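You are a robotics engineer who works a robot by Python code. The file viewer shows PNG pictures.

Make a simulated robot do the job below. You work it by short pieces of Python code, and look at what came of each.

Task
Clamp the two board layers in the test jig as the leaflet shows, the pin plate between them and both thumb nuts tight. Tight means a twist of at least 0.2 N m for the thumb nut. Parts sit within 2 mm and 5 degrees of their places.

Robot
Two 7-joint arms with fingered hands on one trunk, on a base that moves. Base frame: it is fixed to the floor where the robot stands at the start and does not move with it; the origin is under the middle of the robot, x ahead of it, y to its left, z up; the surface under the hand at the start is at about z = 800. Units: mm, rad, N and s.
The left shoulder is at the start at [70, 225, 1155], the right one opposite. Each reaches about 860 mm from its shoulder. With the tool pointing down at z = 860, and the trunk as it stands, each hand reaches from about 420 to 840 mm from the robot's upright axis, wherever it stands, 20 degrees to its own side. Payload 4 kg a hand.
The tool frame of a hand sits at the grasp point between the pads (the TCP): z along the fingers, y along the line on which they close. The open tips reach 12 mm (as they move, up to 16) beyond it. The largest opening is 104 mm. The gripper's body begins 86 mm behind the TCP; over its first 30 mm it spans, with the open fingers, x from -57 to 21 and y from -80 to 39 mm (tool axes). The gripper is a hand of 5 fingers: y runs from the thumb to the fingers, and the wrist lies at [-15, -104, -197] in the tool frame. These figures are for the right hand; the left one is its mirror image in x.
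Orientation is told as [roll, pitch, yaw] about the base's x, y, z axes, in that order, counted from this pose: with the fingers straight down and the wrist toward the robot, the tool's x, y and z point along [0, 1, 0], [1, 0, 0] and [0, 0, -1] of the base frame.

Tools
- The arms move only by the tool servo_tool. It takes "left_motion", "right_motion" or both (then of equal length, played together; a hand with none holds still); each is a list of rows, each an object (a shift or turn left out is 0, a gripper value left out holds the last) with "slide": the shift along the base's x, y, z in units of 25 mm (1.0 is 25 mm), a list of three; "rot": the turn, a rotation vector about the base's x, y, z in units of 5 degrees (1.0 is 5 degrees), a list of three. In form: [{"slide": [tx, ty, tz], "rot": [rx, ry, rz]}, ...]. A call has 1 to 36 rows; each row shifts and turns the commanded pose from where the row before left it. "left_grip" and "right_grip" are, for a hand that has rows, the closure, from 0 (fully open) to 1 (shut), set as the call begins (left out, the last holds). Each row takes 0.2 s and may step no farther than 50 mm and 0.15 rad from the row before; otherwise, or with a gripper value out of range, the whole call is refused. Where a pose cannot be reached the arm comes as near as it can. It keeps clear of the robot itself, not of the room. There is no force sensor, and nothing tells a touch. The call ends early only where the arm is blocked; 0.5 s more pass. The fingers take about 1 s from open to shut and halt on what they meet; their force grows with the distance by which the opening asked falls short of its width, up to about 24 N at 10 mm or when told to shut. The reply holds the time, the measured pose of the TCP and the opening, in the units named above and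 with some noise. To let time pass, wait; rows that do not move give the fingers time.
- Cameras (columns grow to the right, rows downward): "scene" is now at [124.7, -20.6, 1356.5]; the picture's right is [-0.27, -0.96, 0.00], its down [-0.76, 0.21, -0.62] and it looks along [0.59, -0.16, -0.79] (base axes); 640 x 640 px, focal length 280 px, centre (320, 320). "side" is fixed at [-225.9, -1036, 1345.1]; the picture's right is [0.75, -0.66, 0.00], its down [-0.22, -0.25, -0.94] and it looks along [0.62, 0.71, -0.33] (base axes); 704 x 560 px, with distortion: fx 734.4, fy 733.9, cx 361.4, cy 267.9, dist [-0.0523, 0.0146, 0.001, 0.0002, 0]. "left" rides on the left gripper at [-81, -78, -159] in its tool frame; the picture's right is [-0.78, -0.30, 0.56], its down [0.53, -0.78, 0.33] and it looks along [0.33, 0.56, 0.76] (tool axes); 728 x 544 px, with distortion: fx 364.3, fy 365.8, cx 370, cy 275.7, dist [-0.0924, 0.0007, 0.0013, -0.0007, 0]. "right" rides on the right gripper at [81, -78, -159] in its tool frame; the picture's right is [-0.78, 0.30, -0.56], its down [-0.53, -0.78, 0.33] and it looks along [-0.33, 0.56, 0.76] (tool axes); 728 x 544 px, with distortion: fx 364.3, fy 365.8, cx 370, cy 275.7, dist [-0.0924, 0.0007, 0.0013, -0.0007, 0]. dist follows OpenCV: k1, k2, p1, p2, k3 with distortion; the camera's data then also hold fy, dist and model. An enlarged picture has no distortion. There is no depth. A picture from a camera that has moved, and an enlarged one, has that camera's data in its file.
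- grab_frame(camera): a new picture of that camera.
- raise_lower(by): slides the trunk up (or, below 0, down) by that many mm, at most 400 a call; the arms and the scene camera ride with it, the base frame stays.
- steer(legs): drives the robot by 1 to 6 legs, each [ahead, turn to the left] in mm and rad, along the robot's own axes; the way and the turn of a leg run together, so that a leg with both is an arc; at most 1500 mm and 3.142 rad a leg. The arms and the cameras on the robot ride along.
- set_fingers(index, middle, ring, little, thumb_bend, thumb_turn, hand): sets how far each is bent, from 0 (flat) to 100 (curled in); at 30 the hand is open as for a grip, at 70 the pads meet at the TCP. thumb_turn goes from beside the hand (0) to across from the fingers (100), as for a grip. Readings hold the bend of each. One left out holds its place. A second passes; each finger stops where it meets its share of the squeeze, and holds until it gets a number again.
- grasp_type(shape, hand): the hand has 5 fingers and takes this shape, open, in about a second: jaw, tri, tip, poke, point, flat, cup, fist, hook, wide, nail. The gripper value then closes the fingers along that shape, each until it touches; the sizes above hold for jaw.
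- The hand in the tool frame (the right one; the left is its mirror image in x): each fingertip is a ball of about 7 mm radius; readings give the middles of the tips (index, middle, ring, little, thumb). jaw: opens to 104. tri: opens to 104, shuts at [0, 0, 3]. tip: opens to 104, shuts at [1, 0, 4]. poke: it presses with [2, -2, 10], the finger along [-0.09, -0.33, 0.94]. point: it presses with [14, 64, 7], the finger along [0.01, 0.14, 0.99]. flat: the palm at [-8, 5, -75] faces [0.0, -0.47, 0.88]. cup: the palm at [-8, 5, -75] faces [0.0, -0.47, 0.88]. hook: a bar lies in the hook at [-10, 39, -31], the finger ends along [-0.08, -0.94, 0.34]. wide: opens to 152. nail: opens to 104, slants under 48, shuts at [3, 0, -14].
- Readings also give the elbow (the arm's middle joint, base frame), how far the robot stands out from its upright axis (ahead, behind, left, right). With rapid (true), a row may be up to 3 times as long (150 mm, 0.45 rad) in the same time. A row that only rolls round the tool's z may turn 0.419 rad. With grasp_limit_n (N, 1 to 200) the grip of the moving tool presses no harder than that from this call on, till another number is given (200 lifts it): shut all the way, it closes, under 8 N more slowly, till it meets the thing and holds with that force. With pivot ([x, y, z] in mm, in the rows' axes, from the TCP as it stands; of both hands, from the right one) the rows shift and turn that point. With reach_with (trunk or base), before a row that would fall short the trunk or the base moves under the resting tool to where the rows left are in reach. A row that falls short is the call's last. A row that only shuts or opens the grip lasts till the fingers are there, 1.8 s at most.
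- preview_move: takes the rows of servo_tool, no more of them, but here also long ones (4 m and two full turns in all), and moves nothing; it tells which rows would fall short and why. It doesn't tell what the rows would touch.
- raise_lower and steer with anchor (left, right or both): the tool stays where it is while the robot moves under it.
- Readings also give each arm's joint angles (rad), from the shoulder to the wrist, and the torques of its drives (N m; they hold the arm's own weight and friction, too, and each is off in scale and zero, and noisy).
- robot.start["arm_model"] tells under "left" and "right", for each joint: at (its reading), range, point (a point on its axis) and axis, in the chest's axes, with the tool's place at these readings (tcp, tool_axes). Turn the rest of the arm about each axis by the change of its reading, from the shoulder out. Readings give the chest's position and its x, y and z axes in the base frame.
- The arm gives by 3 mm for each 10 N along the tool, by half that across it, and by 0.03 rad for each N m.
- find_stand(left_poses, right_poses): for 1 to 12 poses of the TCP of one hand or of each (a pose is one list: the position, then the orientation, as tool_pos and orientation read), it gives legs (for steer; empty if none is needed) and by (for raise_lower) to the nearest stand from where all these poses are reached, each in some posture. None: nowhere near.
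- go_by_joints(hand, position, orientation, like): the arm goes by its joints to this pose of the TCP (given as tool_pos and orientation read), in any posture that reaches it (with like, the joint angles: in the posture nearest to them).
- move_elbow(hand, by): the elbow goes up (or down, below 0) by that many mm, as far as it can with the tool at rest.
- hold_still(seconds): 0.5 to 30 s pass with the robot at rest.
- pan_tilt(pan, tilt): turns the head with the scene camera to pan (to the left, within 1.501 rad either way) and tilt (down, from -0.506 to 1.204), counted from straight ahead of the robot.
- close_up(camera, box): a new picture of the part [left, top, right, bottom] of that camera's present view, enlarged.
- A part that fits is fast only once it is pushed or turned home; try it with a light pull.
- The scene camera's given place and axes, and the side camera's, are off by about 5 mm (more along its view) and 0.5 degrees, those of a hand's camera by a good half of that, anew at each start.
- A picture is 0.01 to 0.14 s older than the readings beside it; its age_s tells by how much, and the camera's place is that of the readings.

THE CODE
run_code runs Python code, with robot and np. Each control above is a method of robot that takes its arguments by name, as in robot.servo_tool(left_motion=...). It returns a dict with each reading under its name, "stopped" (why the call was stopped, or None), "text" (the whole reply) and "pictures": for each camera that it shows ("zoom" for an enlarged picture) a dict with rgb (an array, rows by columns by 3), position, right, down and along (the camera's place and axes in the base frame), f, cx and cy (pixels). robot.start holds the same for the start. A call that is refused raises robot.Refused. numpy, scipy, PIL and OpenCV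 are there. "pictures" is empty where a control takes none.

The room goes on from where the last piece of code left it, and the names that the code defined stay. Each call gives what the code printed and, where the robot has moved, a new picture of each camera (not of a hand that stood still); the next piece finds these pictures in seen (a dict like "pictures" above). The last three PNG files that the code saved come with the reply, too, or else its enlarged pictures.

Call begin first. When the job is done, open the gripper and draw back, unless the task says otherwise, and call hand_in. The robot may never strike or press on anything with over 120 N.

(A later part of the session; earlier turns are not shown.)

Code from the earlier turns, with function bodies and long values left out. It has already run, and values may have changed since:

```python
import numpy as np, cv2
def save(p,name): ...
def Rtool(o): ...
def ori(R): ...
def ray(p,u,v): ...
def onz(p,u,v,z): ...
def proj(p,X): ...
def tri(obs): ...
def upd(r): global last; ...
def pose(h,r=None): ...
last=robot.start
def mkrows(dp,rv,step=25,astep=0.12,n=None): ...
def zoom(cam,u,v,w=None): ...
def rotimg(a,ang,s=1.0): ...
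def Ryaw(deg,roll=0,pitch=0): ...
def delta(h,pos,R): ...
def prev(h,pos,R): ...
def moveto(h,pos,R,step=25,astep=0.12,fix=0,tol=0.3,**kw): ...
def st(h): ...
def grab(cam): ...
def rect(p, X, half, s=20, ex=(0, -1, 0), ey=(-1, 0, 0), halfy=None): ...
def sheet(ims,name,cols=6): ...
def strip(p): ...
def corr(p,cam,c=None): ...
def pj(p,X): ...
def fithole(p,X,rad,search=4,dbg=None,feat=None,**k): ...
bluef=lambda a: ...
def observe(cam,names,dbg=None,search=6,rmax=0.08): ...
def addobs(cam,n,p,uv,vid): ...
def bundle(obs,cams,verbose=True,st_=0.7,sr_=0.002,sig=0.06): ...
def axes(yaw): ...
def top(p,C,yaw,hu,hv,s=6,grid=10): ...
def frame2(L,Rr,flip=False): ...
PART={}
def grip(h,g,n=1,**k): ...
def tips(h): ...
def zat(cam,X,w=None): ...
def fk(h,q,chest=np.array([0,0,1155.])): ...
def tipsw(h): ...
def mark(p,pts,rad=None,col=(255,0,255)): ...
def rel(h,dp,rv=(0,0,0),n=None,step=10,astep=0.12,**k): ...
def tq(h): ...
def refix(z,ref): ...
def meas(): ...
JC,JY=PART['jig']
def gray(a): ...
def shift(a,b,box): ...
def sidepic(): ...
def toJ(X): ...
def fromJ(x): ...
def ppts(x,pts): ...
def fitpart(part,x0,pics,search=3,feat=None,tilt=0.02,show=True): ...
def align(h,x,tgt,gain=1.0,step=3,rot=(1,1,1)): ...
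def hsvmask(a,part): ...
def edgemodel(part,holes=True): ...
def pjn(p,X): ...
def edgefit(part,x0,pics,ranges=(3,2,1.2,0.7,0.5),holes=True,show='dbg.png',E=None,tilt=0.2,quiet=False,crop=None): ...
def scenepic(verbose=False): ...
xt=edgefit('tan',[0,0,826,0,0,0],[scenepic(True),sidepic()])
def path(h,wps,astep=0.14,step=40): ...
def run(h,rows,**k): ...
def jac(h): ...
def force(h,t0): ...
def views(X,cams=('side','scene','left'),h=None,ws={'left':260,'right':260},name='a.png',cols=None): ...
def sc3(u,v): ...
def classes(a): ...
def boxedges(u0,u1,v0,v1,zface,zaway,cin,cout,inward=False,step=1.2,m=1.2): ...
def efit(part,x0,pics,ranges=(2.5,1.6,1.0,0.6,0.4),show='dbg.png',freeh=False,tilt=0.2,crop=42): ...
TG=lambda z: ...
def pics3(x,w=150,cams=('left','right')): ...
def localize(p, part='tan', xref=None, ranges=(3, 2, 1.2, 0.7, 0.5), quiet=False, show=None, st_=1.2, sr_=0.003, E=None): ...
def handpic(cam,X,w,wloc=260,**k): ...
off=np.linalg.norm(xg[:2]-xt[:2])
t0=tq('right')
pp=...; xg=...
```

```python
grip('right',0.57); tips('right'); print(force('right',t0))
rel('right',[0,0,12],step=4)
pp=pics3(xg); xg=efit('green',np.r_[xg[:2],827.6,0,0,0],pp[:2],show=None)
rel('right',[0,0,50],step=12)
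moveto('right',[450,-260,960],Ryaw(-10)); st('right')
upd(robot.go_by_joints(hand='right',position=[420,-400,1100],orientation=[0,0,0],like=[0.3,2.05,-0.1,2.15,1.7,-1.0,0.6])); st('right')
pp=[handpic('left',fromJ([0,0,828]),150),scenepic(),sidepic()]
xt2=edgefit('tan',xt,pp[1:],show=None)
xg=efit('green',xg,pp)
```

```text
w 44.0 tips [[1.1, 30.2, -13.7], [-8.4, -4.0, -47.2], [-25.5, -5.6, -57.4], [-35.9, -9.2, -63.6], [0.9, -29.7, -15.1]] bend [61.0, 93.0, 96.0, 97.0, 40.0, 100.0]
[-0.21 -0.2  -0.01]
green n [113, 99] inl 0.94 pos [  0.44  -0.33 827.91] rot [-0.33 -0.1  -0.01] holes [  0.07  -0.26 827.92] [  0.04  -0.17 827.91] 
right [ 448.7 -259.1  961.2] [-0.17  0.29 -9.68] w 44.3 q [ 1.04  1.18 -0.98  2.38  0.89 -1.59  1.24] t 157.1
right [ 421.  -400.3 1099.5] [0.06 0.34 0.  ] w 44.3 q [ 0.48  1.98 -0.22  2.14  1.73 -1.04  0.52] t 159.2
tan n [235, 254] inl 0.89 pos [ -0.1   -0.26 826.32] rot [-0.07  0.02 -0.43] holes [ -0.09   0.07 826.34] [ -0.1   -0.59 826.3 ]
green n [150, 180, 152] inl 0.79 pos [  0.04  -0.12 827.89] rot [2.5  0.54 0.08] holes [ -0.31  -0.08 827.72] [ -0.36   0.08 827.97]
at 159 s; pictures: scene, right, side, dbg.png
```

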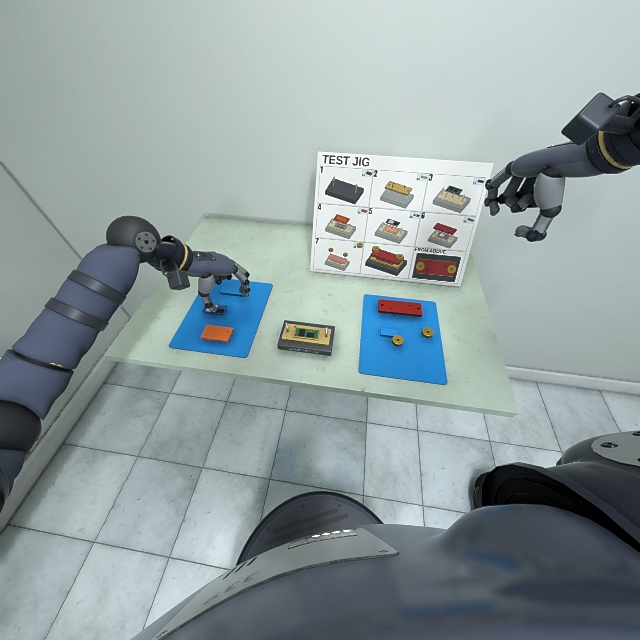

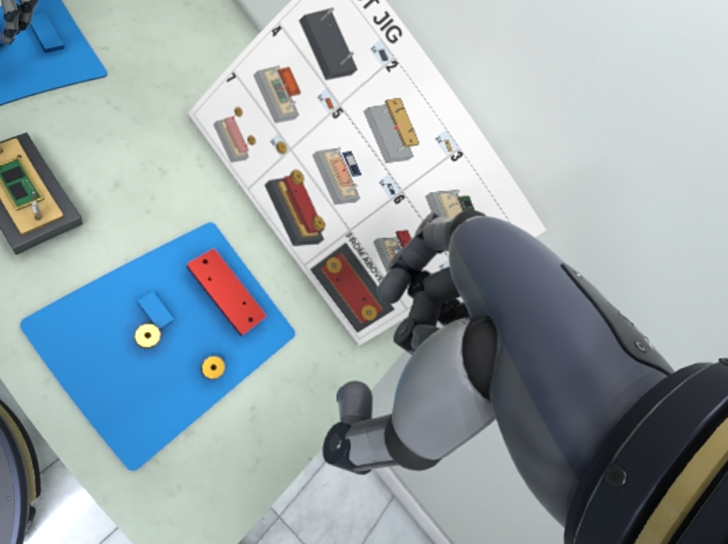

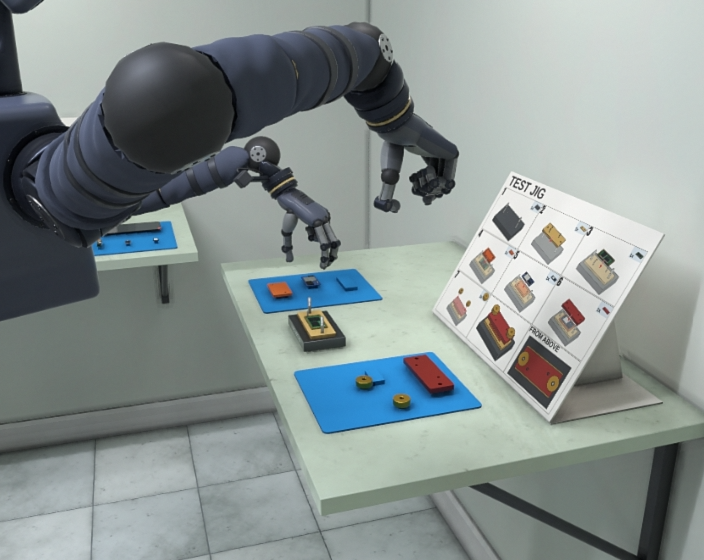

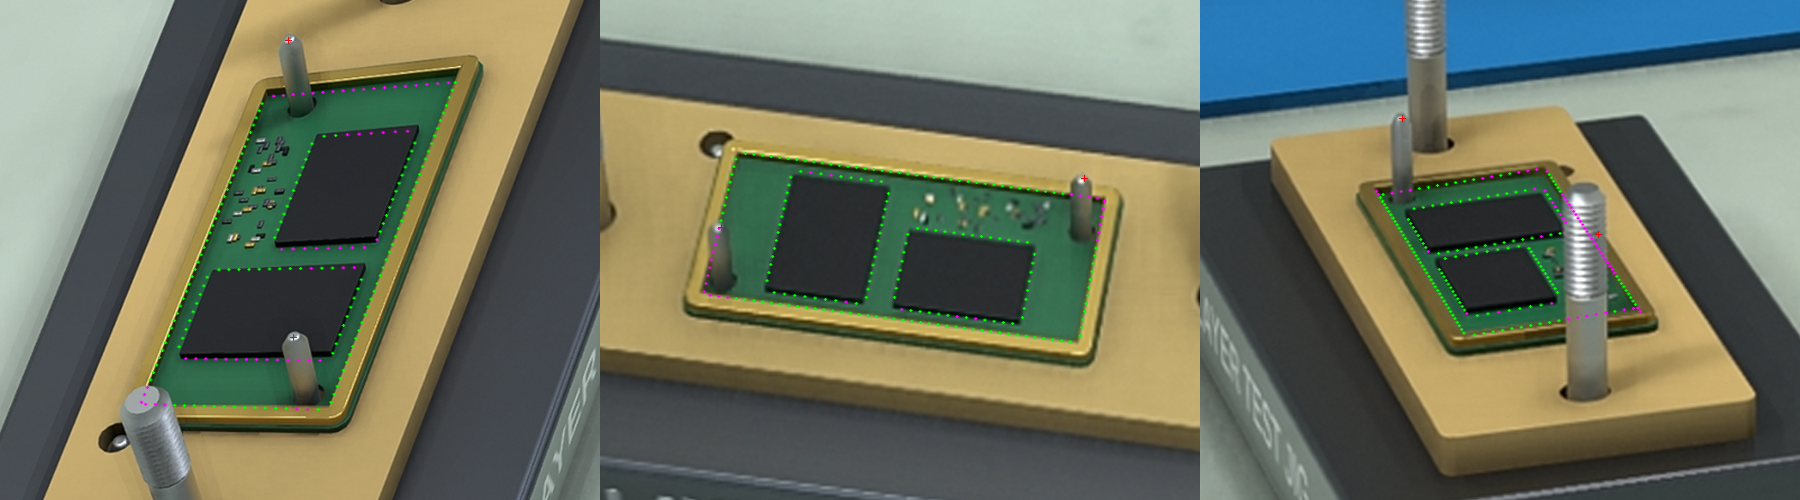

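```python
xt=xt2.copy(); xt[3:5]=0
efit('green',np.r_[xt[:2],827.7,0,0,0],[handpic('left',fromJ([0,0,828]),150)],show=None)
OC,OY=PART['orange']; ou,ov=axes(OY)
moveto('left',OC*[1,1,0]+3*ov+[0,0,870],Ryaw(OY)); grip('left',0.44); tips('left')
moveto('left',OC*[1,1,0]+3*ov+[0,0,832],Ryaw(OY),step=8); st('left')
p,R=pose('left')
rel('left',(OC*[1,1,0]+3*ov+[0,0,818.2])-p,step=4); st('left'); tips('left')
ps=views(OC,h='left')
```

```text
green n [160] inl 0.82 pos [ -3.25  -1.74 831.76] rot [0.39 1.24 0.22] holes [ -3.05  -1.75 832.21] [ -3.24  -1.21 831.29] 
   w 57.5 tips [[-8.9, 35.8, 4.2], [8.9, 36.1, 3.7], [25.1, -7.2, -54.4], [36.5, -8.2, -61.9], [0.4, -37.2, 2.9]] bend [48.0, 48.0, 95.0, 96.0, 48.0, 100.0]
left [565.  102.8 832.8] [ -0.06  -0.06 -23.78] w 57.5 q [ 0.72  0.53 -0.82  1.8   0.61 -1.31  0.45] t 163.2
left [565.7 102.2 818.2] [ -0.06  -0.17 -23.78] w 57.5 q [ 0.7   0.52 -0.83  1.78  0.6  -1.27  0.45] t 164.2
   w 57.5 tips [[-8.9, 35.8, 4.2], [8.9, 36.1, 3.7], [25.1, -7.2, -54.4], [36.5, -8.2, -61.9], [0.4, -37.2, 2.9]] bend [48.0, 48.0, 95.0, 96.0, 48.0, 100.0]
at 164 s; pictures: scene, left, side, a.png
```

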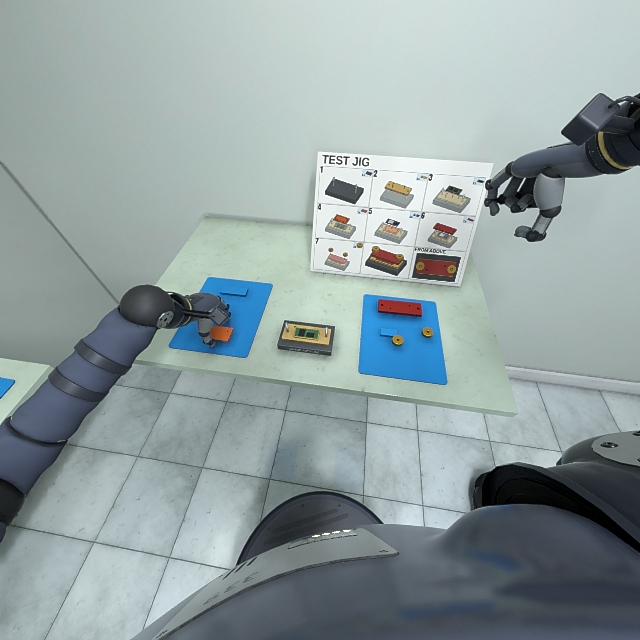

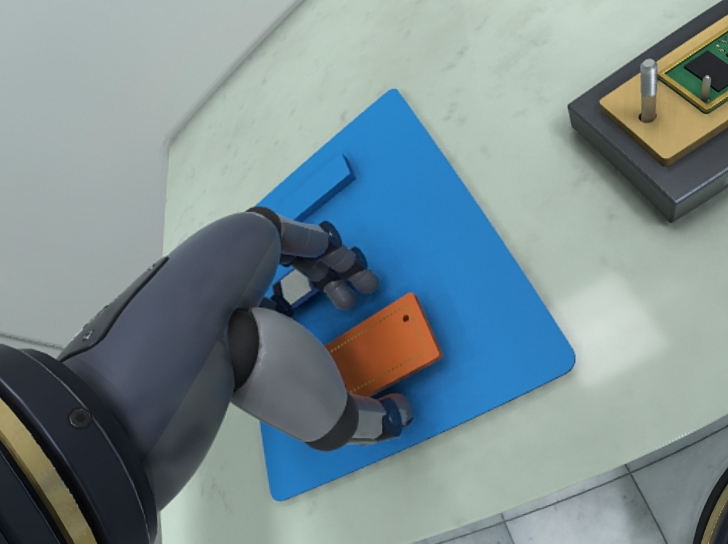

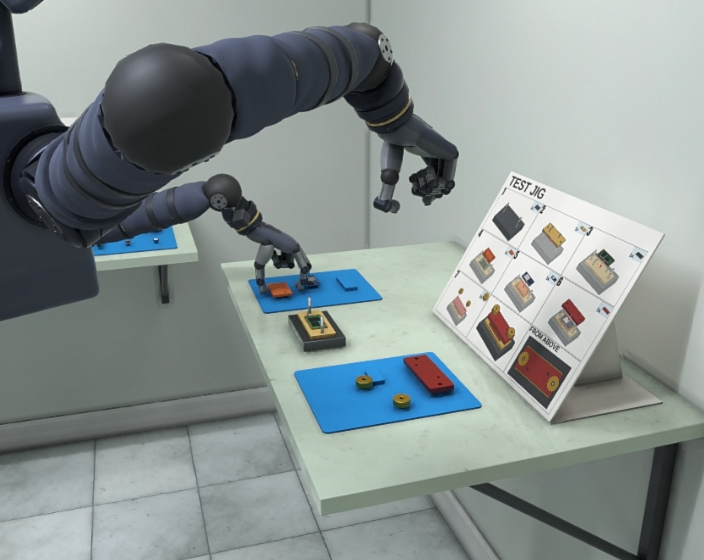

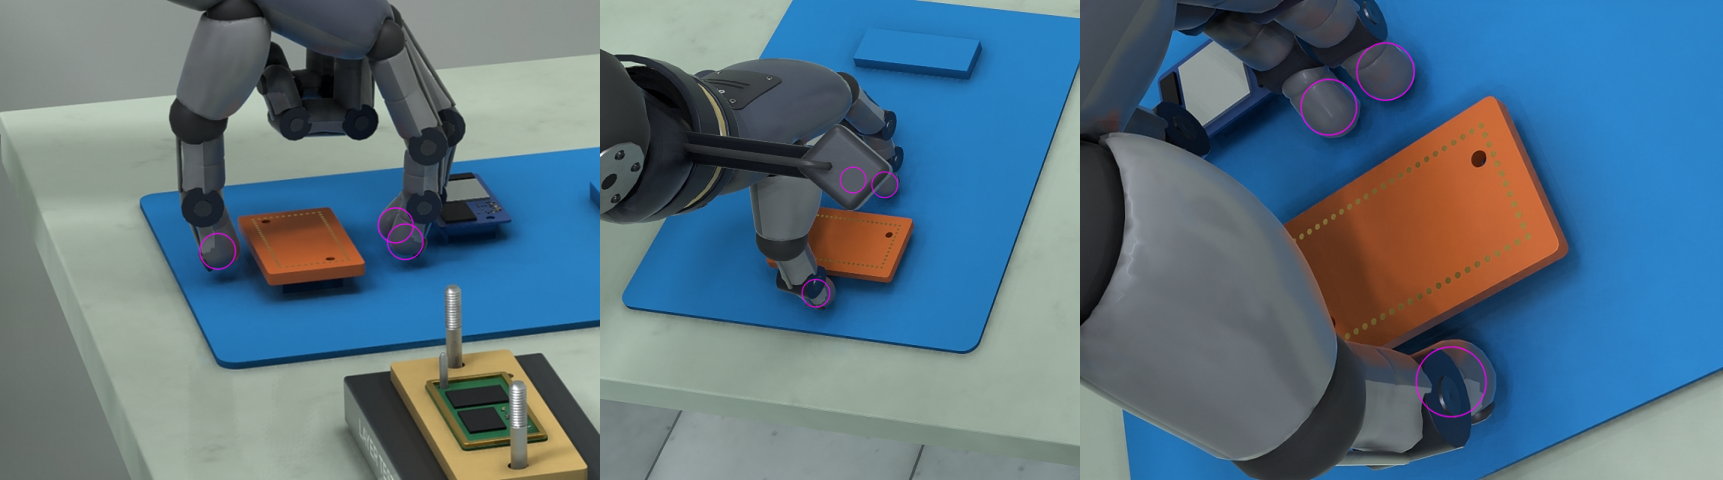

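```python
grip('left',1.0,grasp_limit_n=10); upd(robot.hold_still(seconds=0.7)); st('left'); tips('left')
rel('left',(0,0,16),step=4); tips('left')
ps=views(OC+[0,0,16],cams=('side','left'))
```

```text
left [565.7 102.3 818.3] [ -0.06  -0.17 -23.78] w 32.1 q [ 0.7   0.52 -0.83  1.78  0.6  -1.27  0.45] t 166.4
   w 32.1 tips [[-9.3, 22.2, 3.9], [8.4, 21.9, 3.6], [24.6, -7.7, -63.3], [36.0, -7.5, -67.8], [-1.5, -26.4, 3.7]] bend [58.0, 59.0, 100.0, 100.0, 56.0, 100.0]
   w 32.1 tips [[-9.3, 22.2, 3.9], [8.4, 21.9, 3.6], [24.8, -4.8, -64.9], [37.2, -5.9, -71.7], [-1.5, -26.4, 3.7]] bend [58.0, 59.0, 100.0, 100.0, 56.0, 100.0]
at 168 s; pictures: scene, left, side, a.png
```

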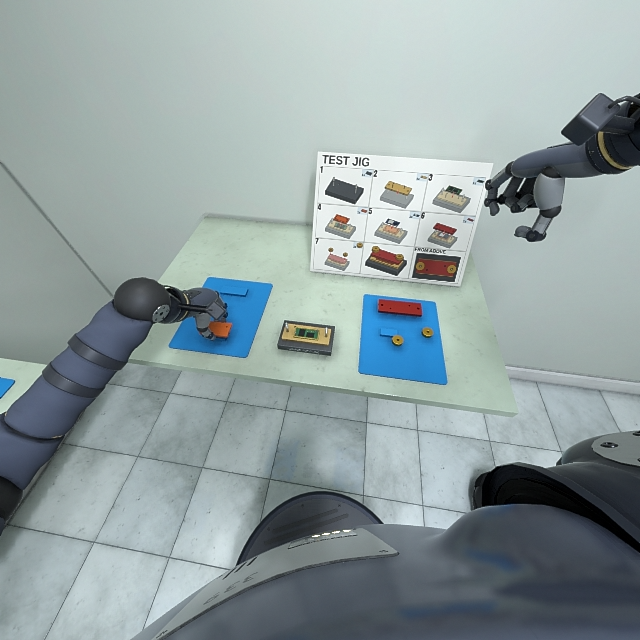

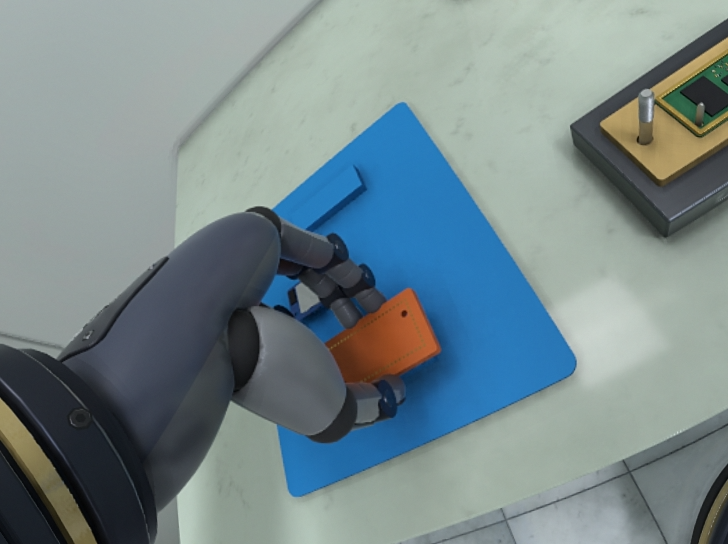

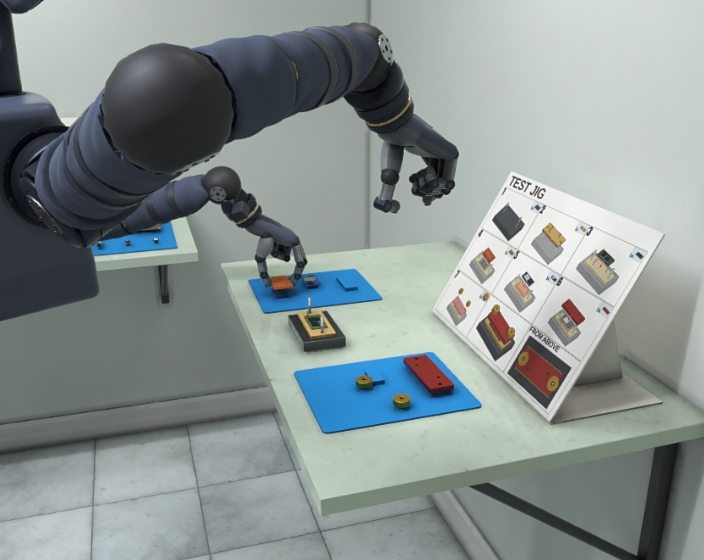

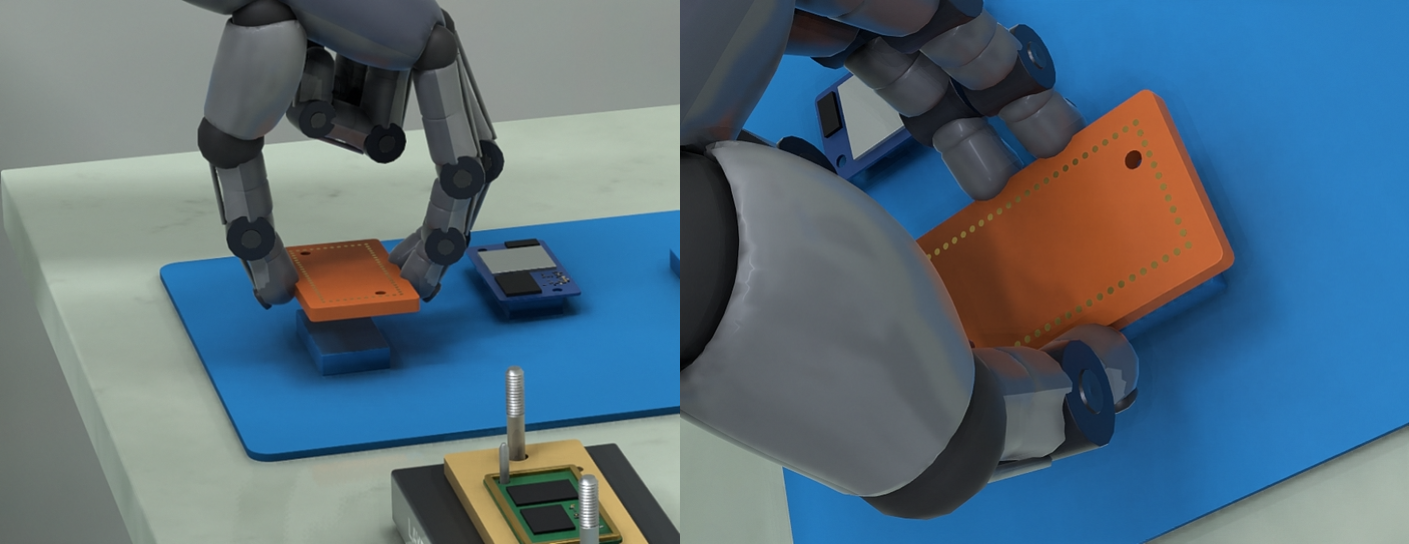

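```python
rel('left',(0,0,52),step=13)
moveto('left',fromJ([0,2.5,885]),Ryaw(JY),step=20); st('left')
rel('left',(0,0,-20),step=5); upd(robot.hold_still(seconds=0.5)); st('left')
p,R=pose('left')
xo=np.r_[toJ(p)+[0,-2.5,-1.8],0,0,0]
xo=edgefit('orange',xo,[scenepic(),sidepic()],show=None)
xo=edgefit('orange',xo,[scenepic(),sidepic(),handpic('left',fromJ(xo[:3]),180)],ranges=(1.5,1,.6,.4))
```

```text
left [497.5 -97.2 884.6] [ -0.06  -0.06 -23.84] w 30.8 q [ 0.86  0.06 -1.04  1.77  0.37 -1.62  0.78] t 171.6
left [498.7 -98.7 864.6] [ -0.06  -0.06 -23.84] w 30.9 q [ 0.83  0.07 -1.06  1.75  0.34 -1.57  0.78] t 173.2
orange n [119, 140] inl 0.95 pos [ -0.35  -1.22 861.65] rot [-0.77 -1.    0.89] holes [ -0.2   -1.6  861.35] [ -0.46  -0.85 861.97]
orange n [118, 140, 107] inl 0.95 pos [ -0.32  -1.14 861.64] rot [-0.69 -0.94  0.9 ] holes [ -0.17  -1.52 861.35] [ -0.44  -0.76 861.95]
at 173 s; pictures: scene, left, side, dbg.png
```

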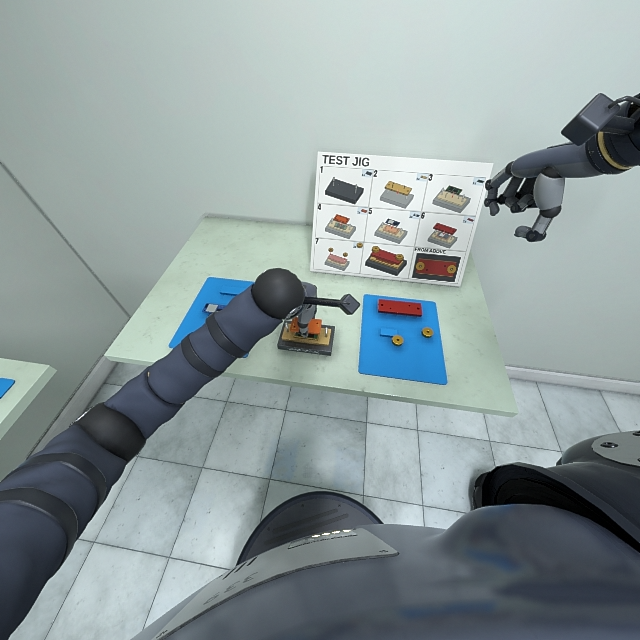

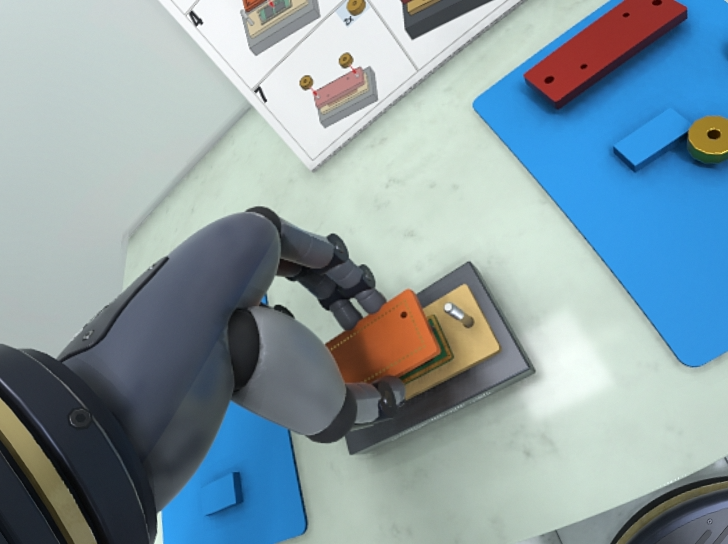

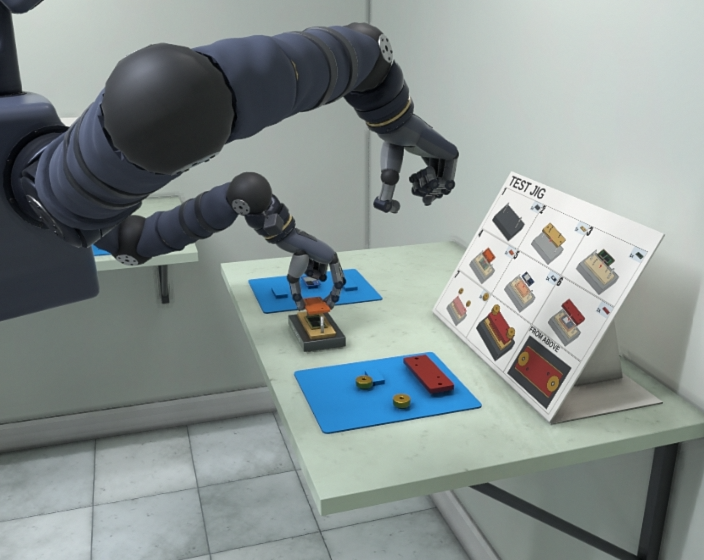

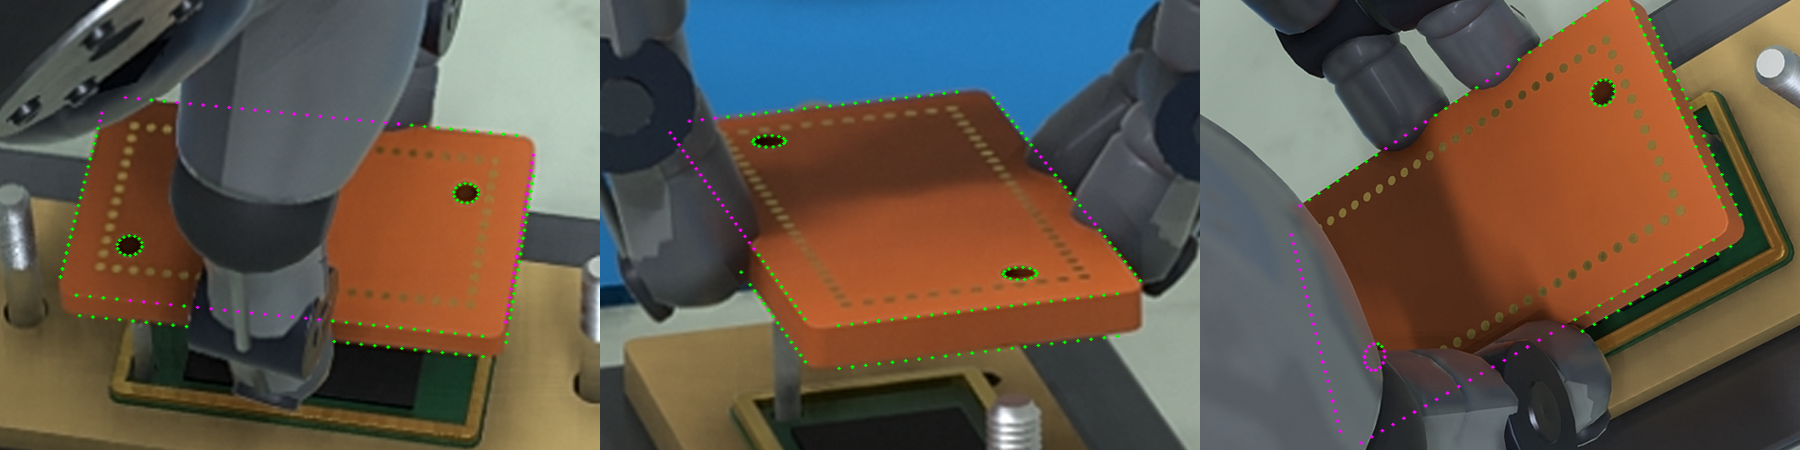

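```python
def holeoff(part,x,zb=0):
    return np.array([ (toJ(ppts(x,[np.add(pt,[0,0,zb])])[0])-toJ(ppts(xt,[pt])[0]))[:2] for pt in [(-24,-9,0),(24,7,0)]])
def mo(x,show='dbg.png'):
    x=edgefit('orange',x,[scenepic(),sidepic(),handpic('left',fromJ(x[:3]),180)],ranges=(2.5,1.5,1,.6,.4),quiet=True,show=show)
    print('pos',x[:3],'rot',np.degrees(x[3:]),'off',holeoff('orange',x,-5).ravel()); return x
xo=align('left',xo,TG(851),gain=0.8,step=3); xo=mo(xo)
xo=align('left',xo,TG(848),gain=0.6,step=2); xo=mo(xo)
xo=align('left',xo,TG(846),gain=0.5,step=2,rot=(0,0,1)); xo=mo(xo)
```

```text
pos [ -0.12  -0.33 850.75] rot [-0.26  0.11 -0.1 ] off [ 0.01 -0.23 -0.08  0.05]
pos [  0.29  -0.49 847.85] rot [ 0.25  0.18 -0.62] off [ 0.34 -0.12  0.4  -0.29]
pos [ -0.2   -1.08 846.75] rot [ 0.11  0.12 -0.12] off [-0.07 -0.94 -0.16 -0.68]
at 176 s; pictures: scene, left, side, dbg.png
```

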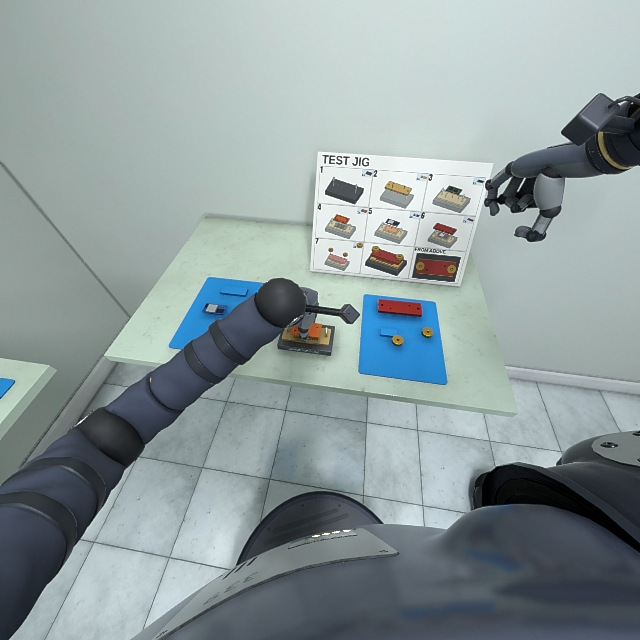

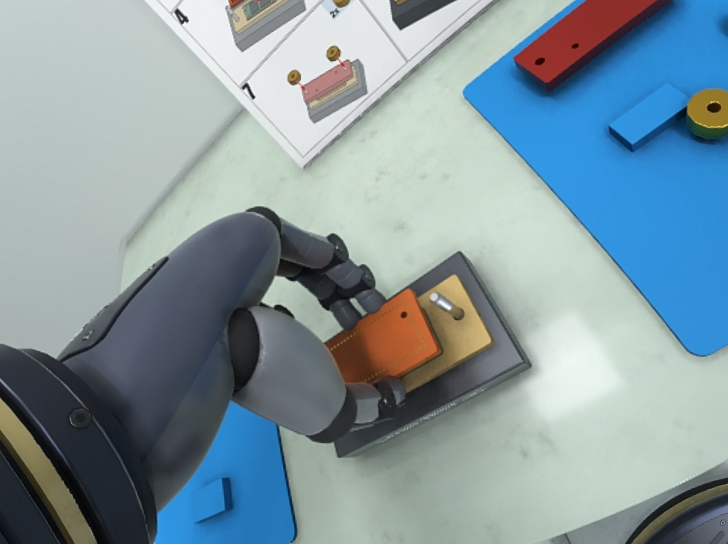

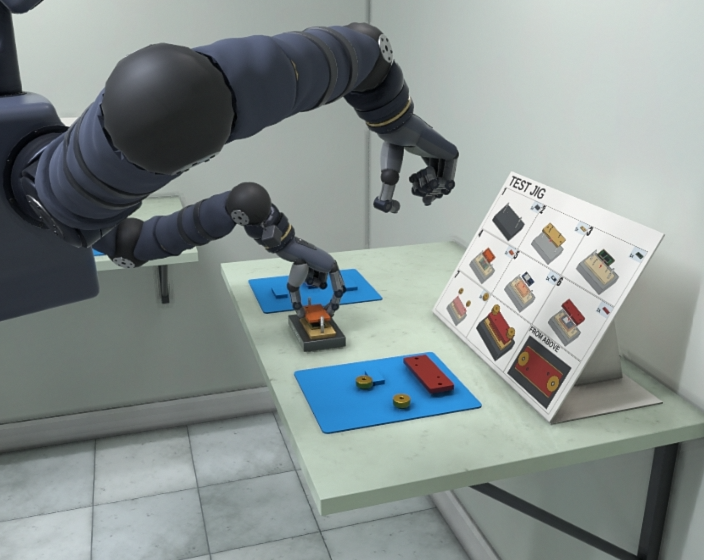

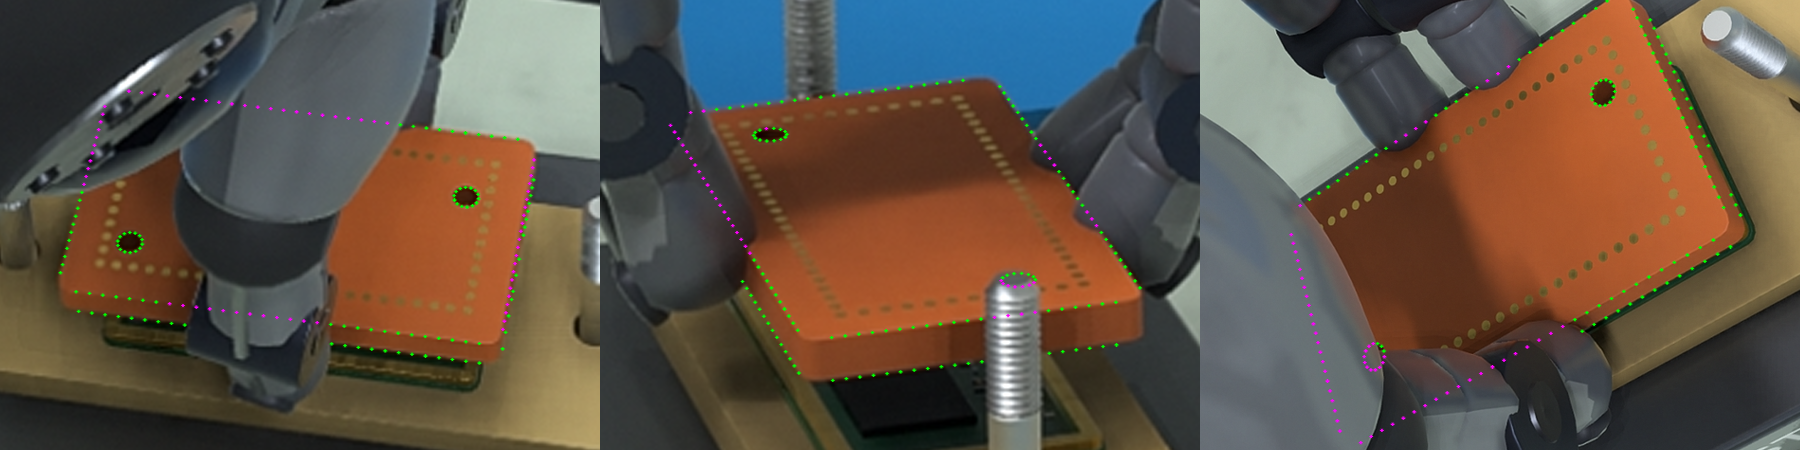

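```python
t0=tq('left')
for k in range(12):
    off=np.linalg.norm(holeoff('orange',xo,-5),axis=1).max()
    if xo[2]<841: break
    dz=1.5 if off<0.7 else 0.3
    xo=align('left',xo,TG(xo[2]-dz),gain=0.5,step=1,rot=(0,0,0.6)); xo=mo(xo); print('     F',force('left',t0))
    if np.abs(np.degrees(xo[3:5])).max()>2.5: break
```

```text
pos [ -0.18  -0.75 846.57] rot [ 0.17  0.12 -0.08] off [-0.04 -0.62 -0.14 -0.33]
     F [0.37 0.4  0.01]
pos [  0.04  -0.31 844.84] rot [ 0.21  0.17 -0.63] off [ 0.08  0.06  0.14 -0.12]
     F [0.09 0.34 0.12]
pos [ -0.46  -0.26 842.89] rot [ 0.18  0.21 -0.53] off [-0.4   0.06 -0.38 -0.02]
     F [ 0.3   0.48 -0.18]
pos [ -0.23  -0.07 841.67] rot [ 0.26  0.34 -0.45] off [-0.17  0.23 -0.16  0.2 ]
     F [ 0.38  0.46 -0.13]
pos [  0.17  -0.46 840.66] rot [ 1.    0.26 -1.25] off [ 0.12  0.24  0.34 -0.46]
     F [0.33 0.31 0.08]
at 181 s; pictures: scene, left, side, dbg.png
```

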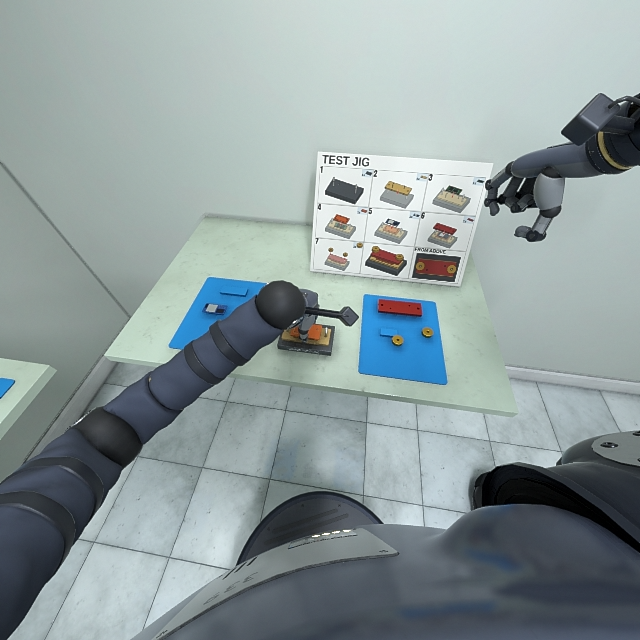

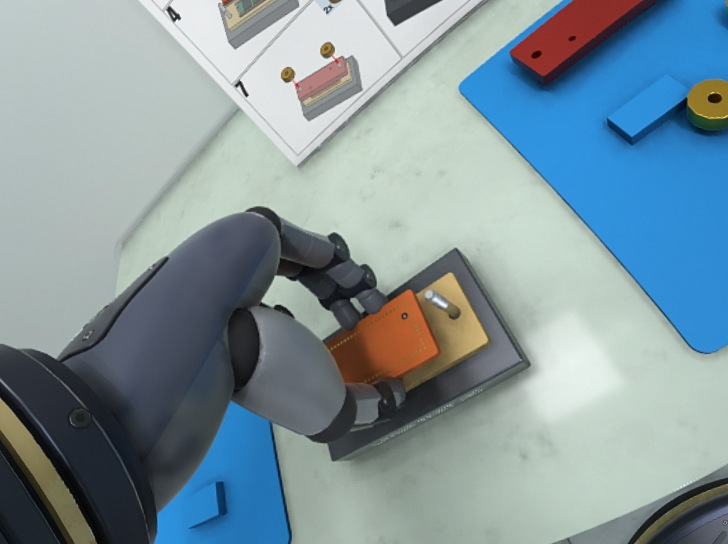

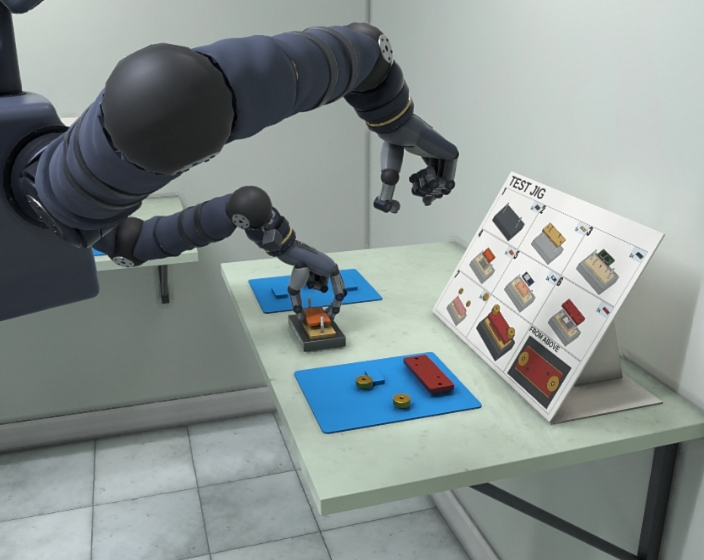

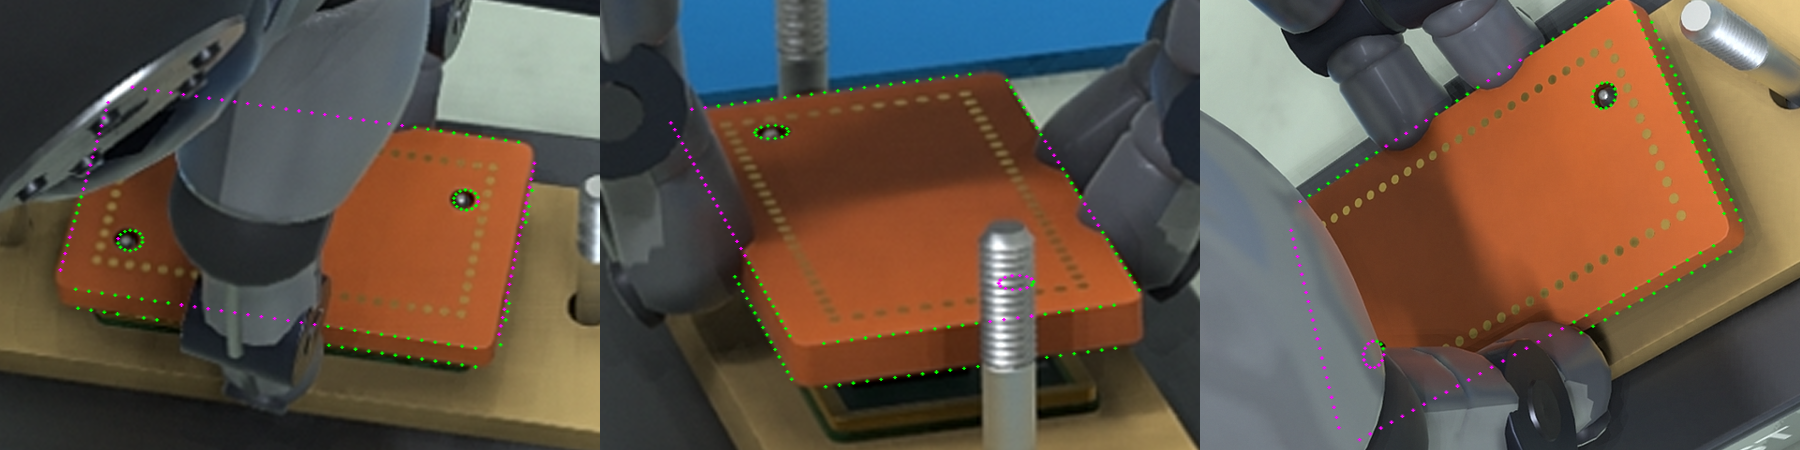

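```python
for z in (838.3,836.5,835.2):
    xo=align('left',xo,TG(z),gain=0.4,step=1,rot=(0,0,0.6)); xo=mo(xo); f=force('left',t0); print('     F',f)
    if f[2]>3: break
grip('left',0.44); rel('left',(0,0,12),step=4); rel('left',(0,0,45),step=12)
moveto('left',[600,60,900],Ryaw(-50)); upd(robot.hold_still(seconds=0.5)); st('left')
xt2=edgefit('tan',xt,[scenepic(),sidepic()],show=None)
xo[2]=834.3; xo=mo(xo)
```

```text
pos [  0.07  -0.09 837.74] rot [1.18 0.57 0.01] off [0.18 0.09 0.06 0.46]
     F [ 0.39  0.46 -0.37]
pos [ -0.6    0.23 836.3 ] rot [1.22 0.73 0.3 ] off [-0.45  0.29 -0.65  0.9 ]
     F [0.34 0.46 0.  ]
pos [  0.19  -0.43 835.88] rot [ 1.02  1.19 -0.17] off [ 0.23 -0.19  0.15  0.03]
     F [-0.22  0.83  0.44]
left [602.4  60.2 898.9] [ -0.17  -0.11 -49.85] w 60.5 q [ 0.96  0.42 -0.81  1.55  1.   -1.31 -0.07] t 190.4
tan n [192, 200] inl 0.88 pos [  0.73  -0.51 826.32] rot [0.07 0.02 0.34] holes [  0.73  -0.79 826.33] [  0.73  -0.24 826.3 ]
pos [  0.31   0.07 833.66] rot [ 0.18 -0.01 -0.01] off [0.47 0.17 0.35 0.52]
at 190 s; pictures: scene, left, side, dbg.png
```

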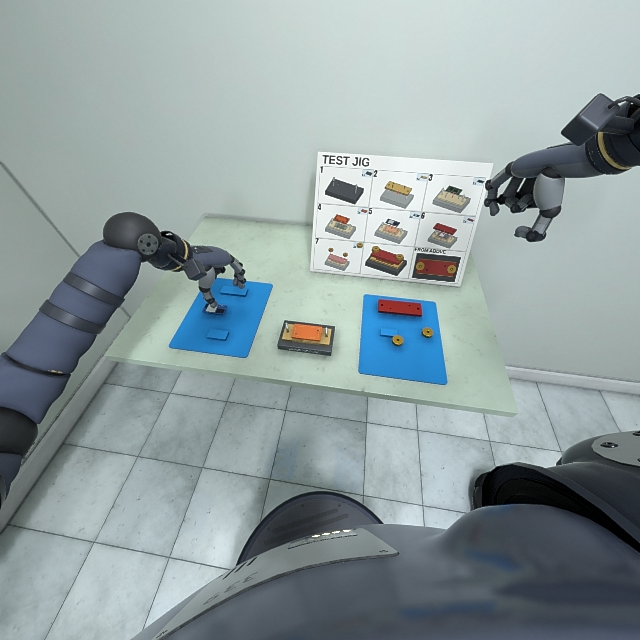

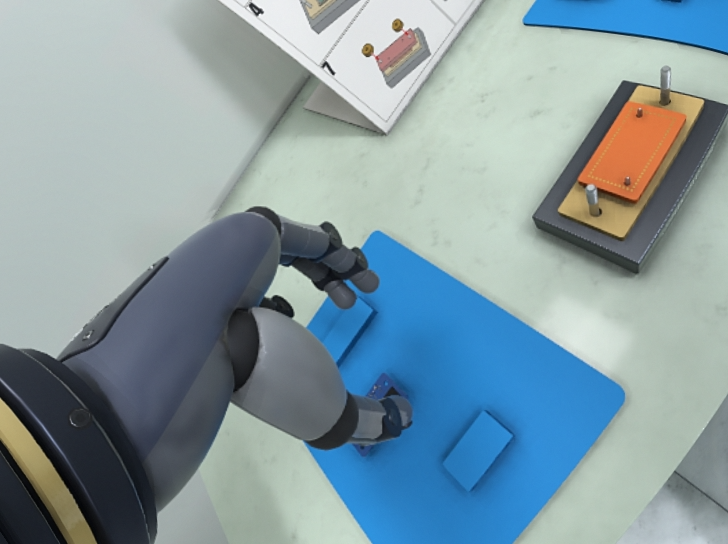

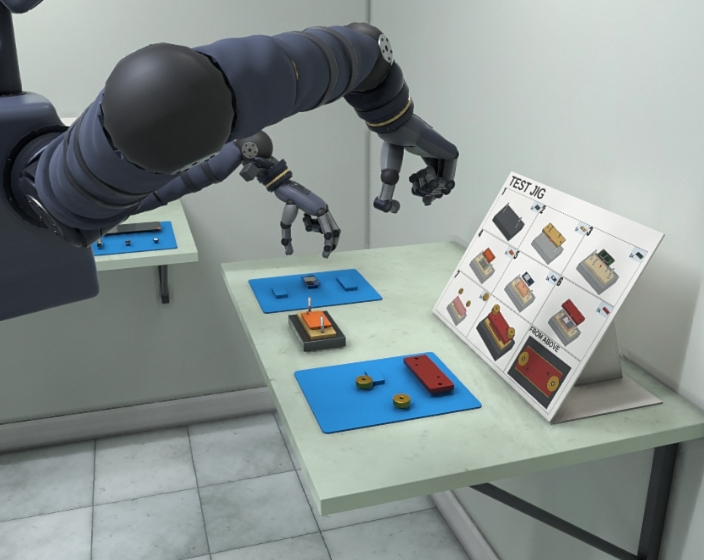

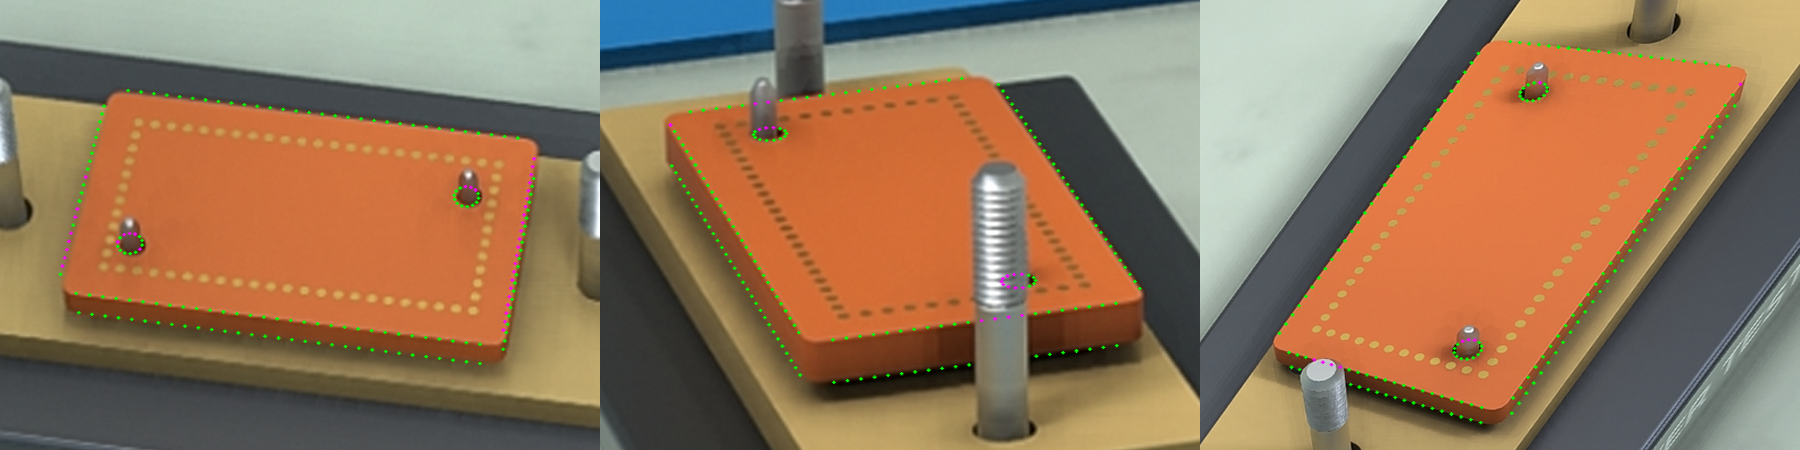

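```python
xt=xt2.copy(); xt[3:5]=0
pl=handpic('left',fromJ([0,0,835]),150); save(pl,'b.png')
for pt in [(-24,-9,13.8),(24,7,13.8)]: print(pj(pl,ppts(xt,[pt])[0])[0])
BC,BY=PART['blue']; bu,bv=axes(BY)
upd(robot.grasp_type(shape='nail',hand='left')); grip('left',0.6); tips('left')
ft=np.array(last['left_fingertips']); mid=(ft[0]+ft[4])/2; print(mid)
Rb_=Ryaw(BY); tp=BC-Rb_@[mid[0],mid[1]-1.5,0]
moveto('left',[tp[0],tp[1],850],Rb_)
moveto('left',[tp[0],tp[1],815],Rb_,step=8); st('left')
ps=views(BC,h='left')
```

```text
[301.14 417.91]
[376.27 133.42]
   w 41.4 tips [[-1.7, 26.0, -15.3], [9.0, -3.6, -48.9], [25.0, -7.1, -56.5], [35.8, -8.4, -63.5], [-1.1, -26.2, -15.3]] bend [66.0, 94.0, 96.0, 97.0, 42.0, 100.0]
[ -1.4  -0.1 -15.3]
left [644.6 106.  815.9] [  0.34  -0.46 -24.35] w 41.5 q [ 0.83  0.41 -0.82  1.44  0.66 -1.16  0.27] t 195.6
at 196 s; pictures: scene, left, side, b.png, a.png
```

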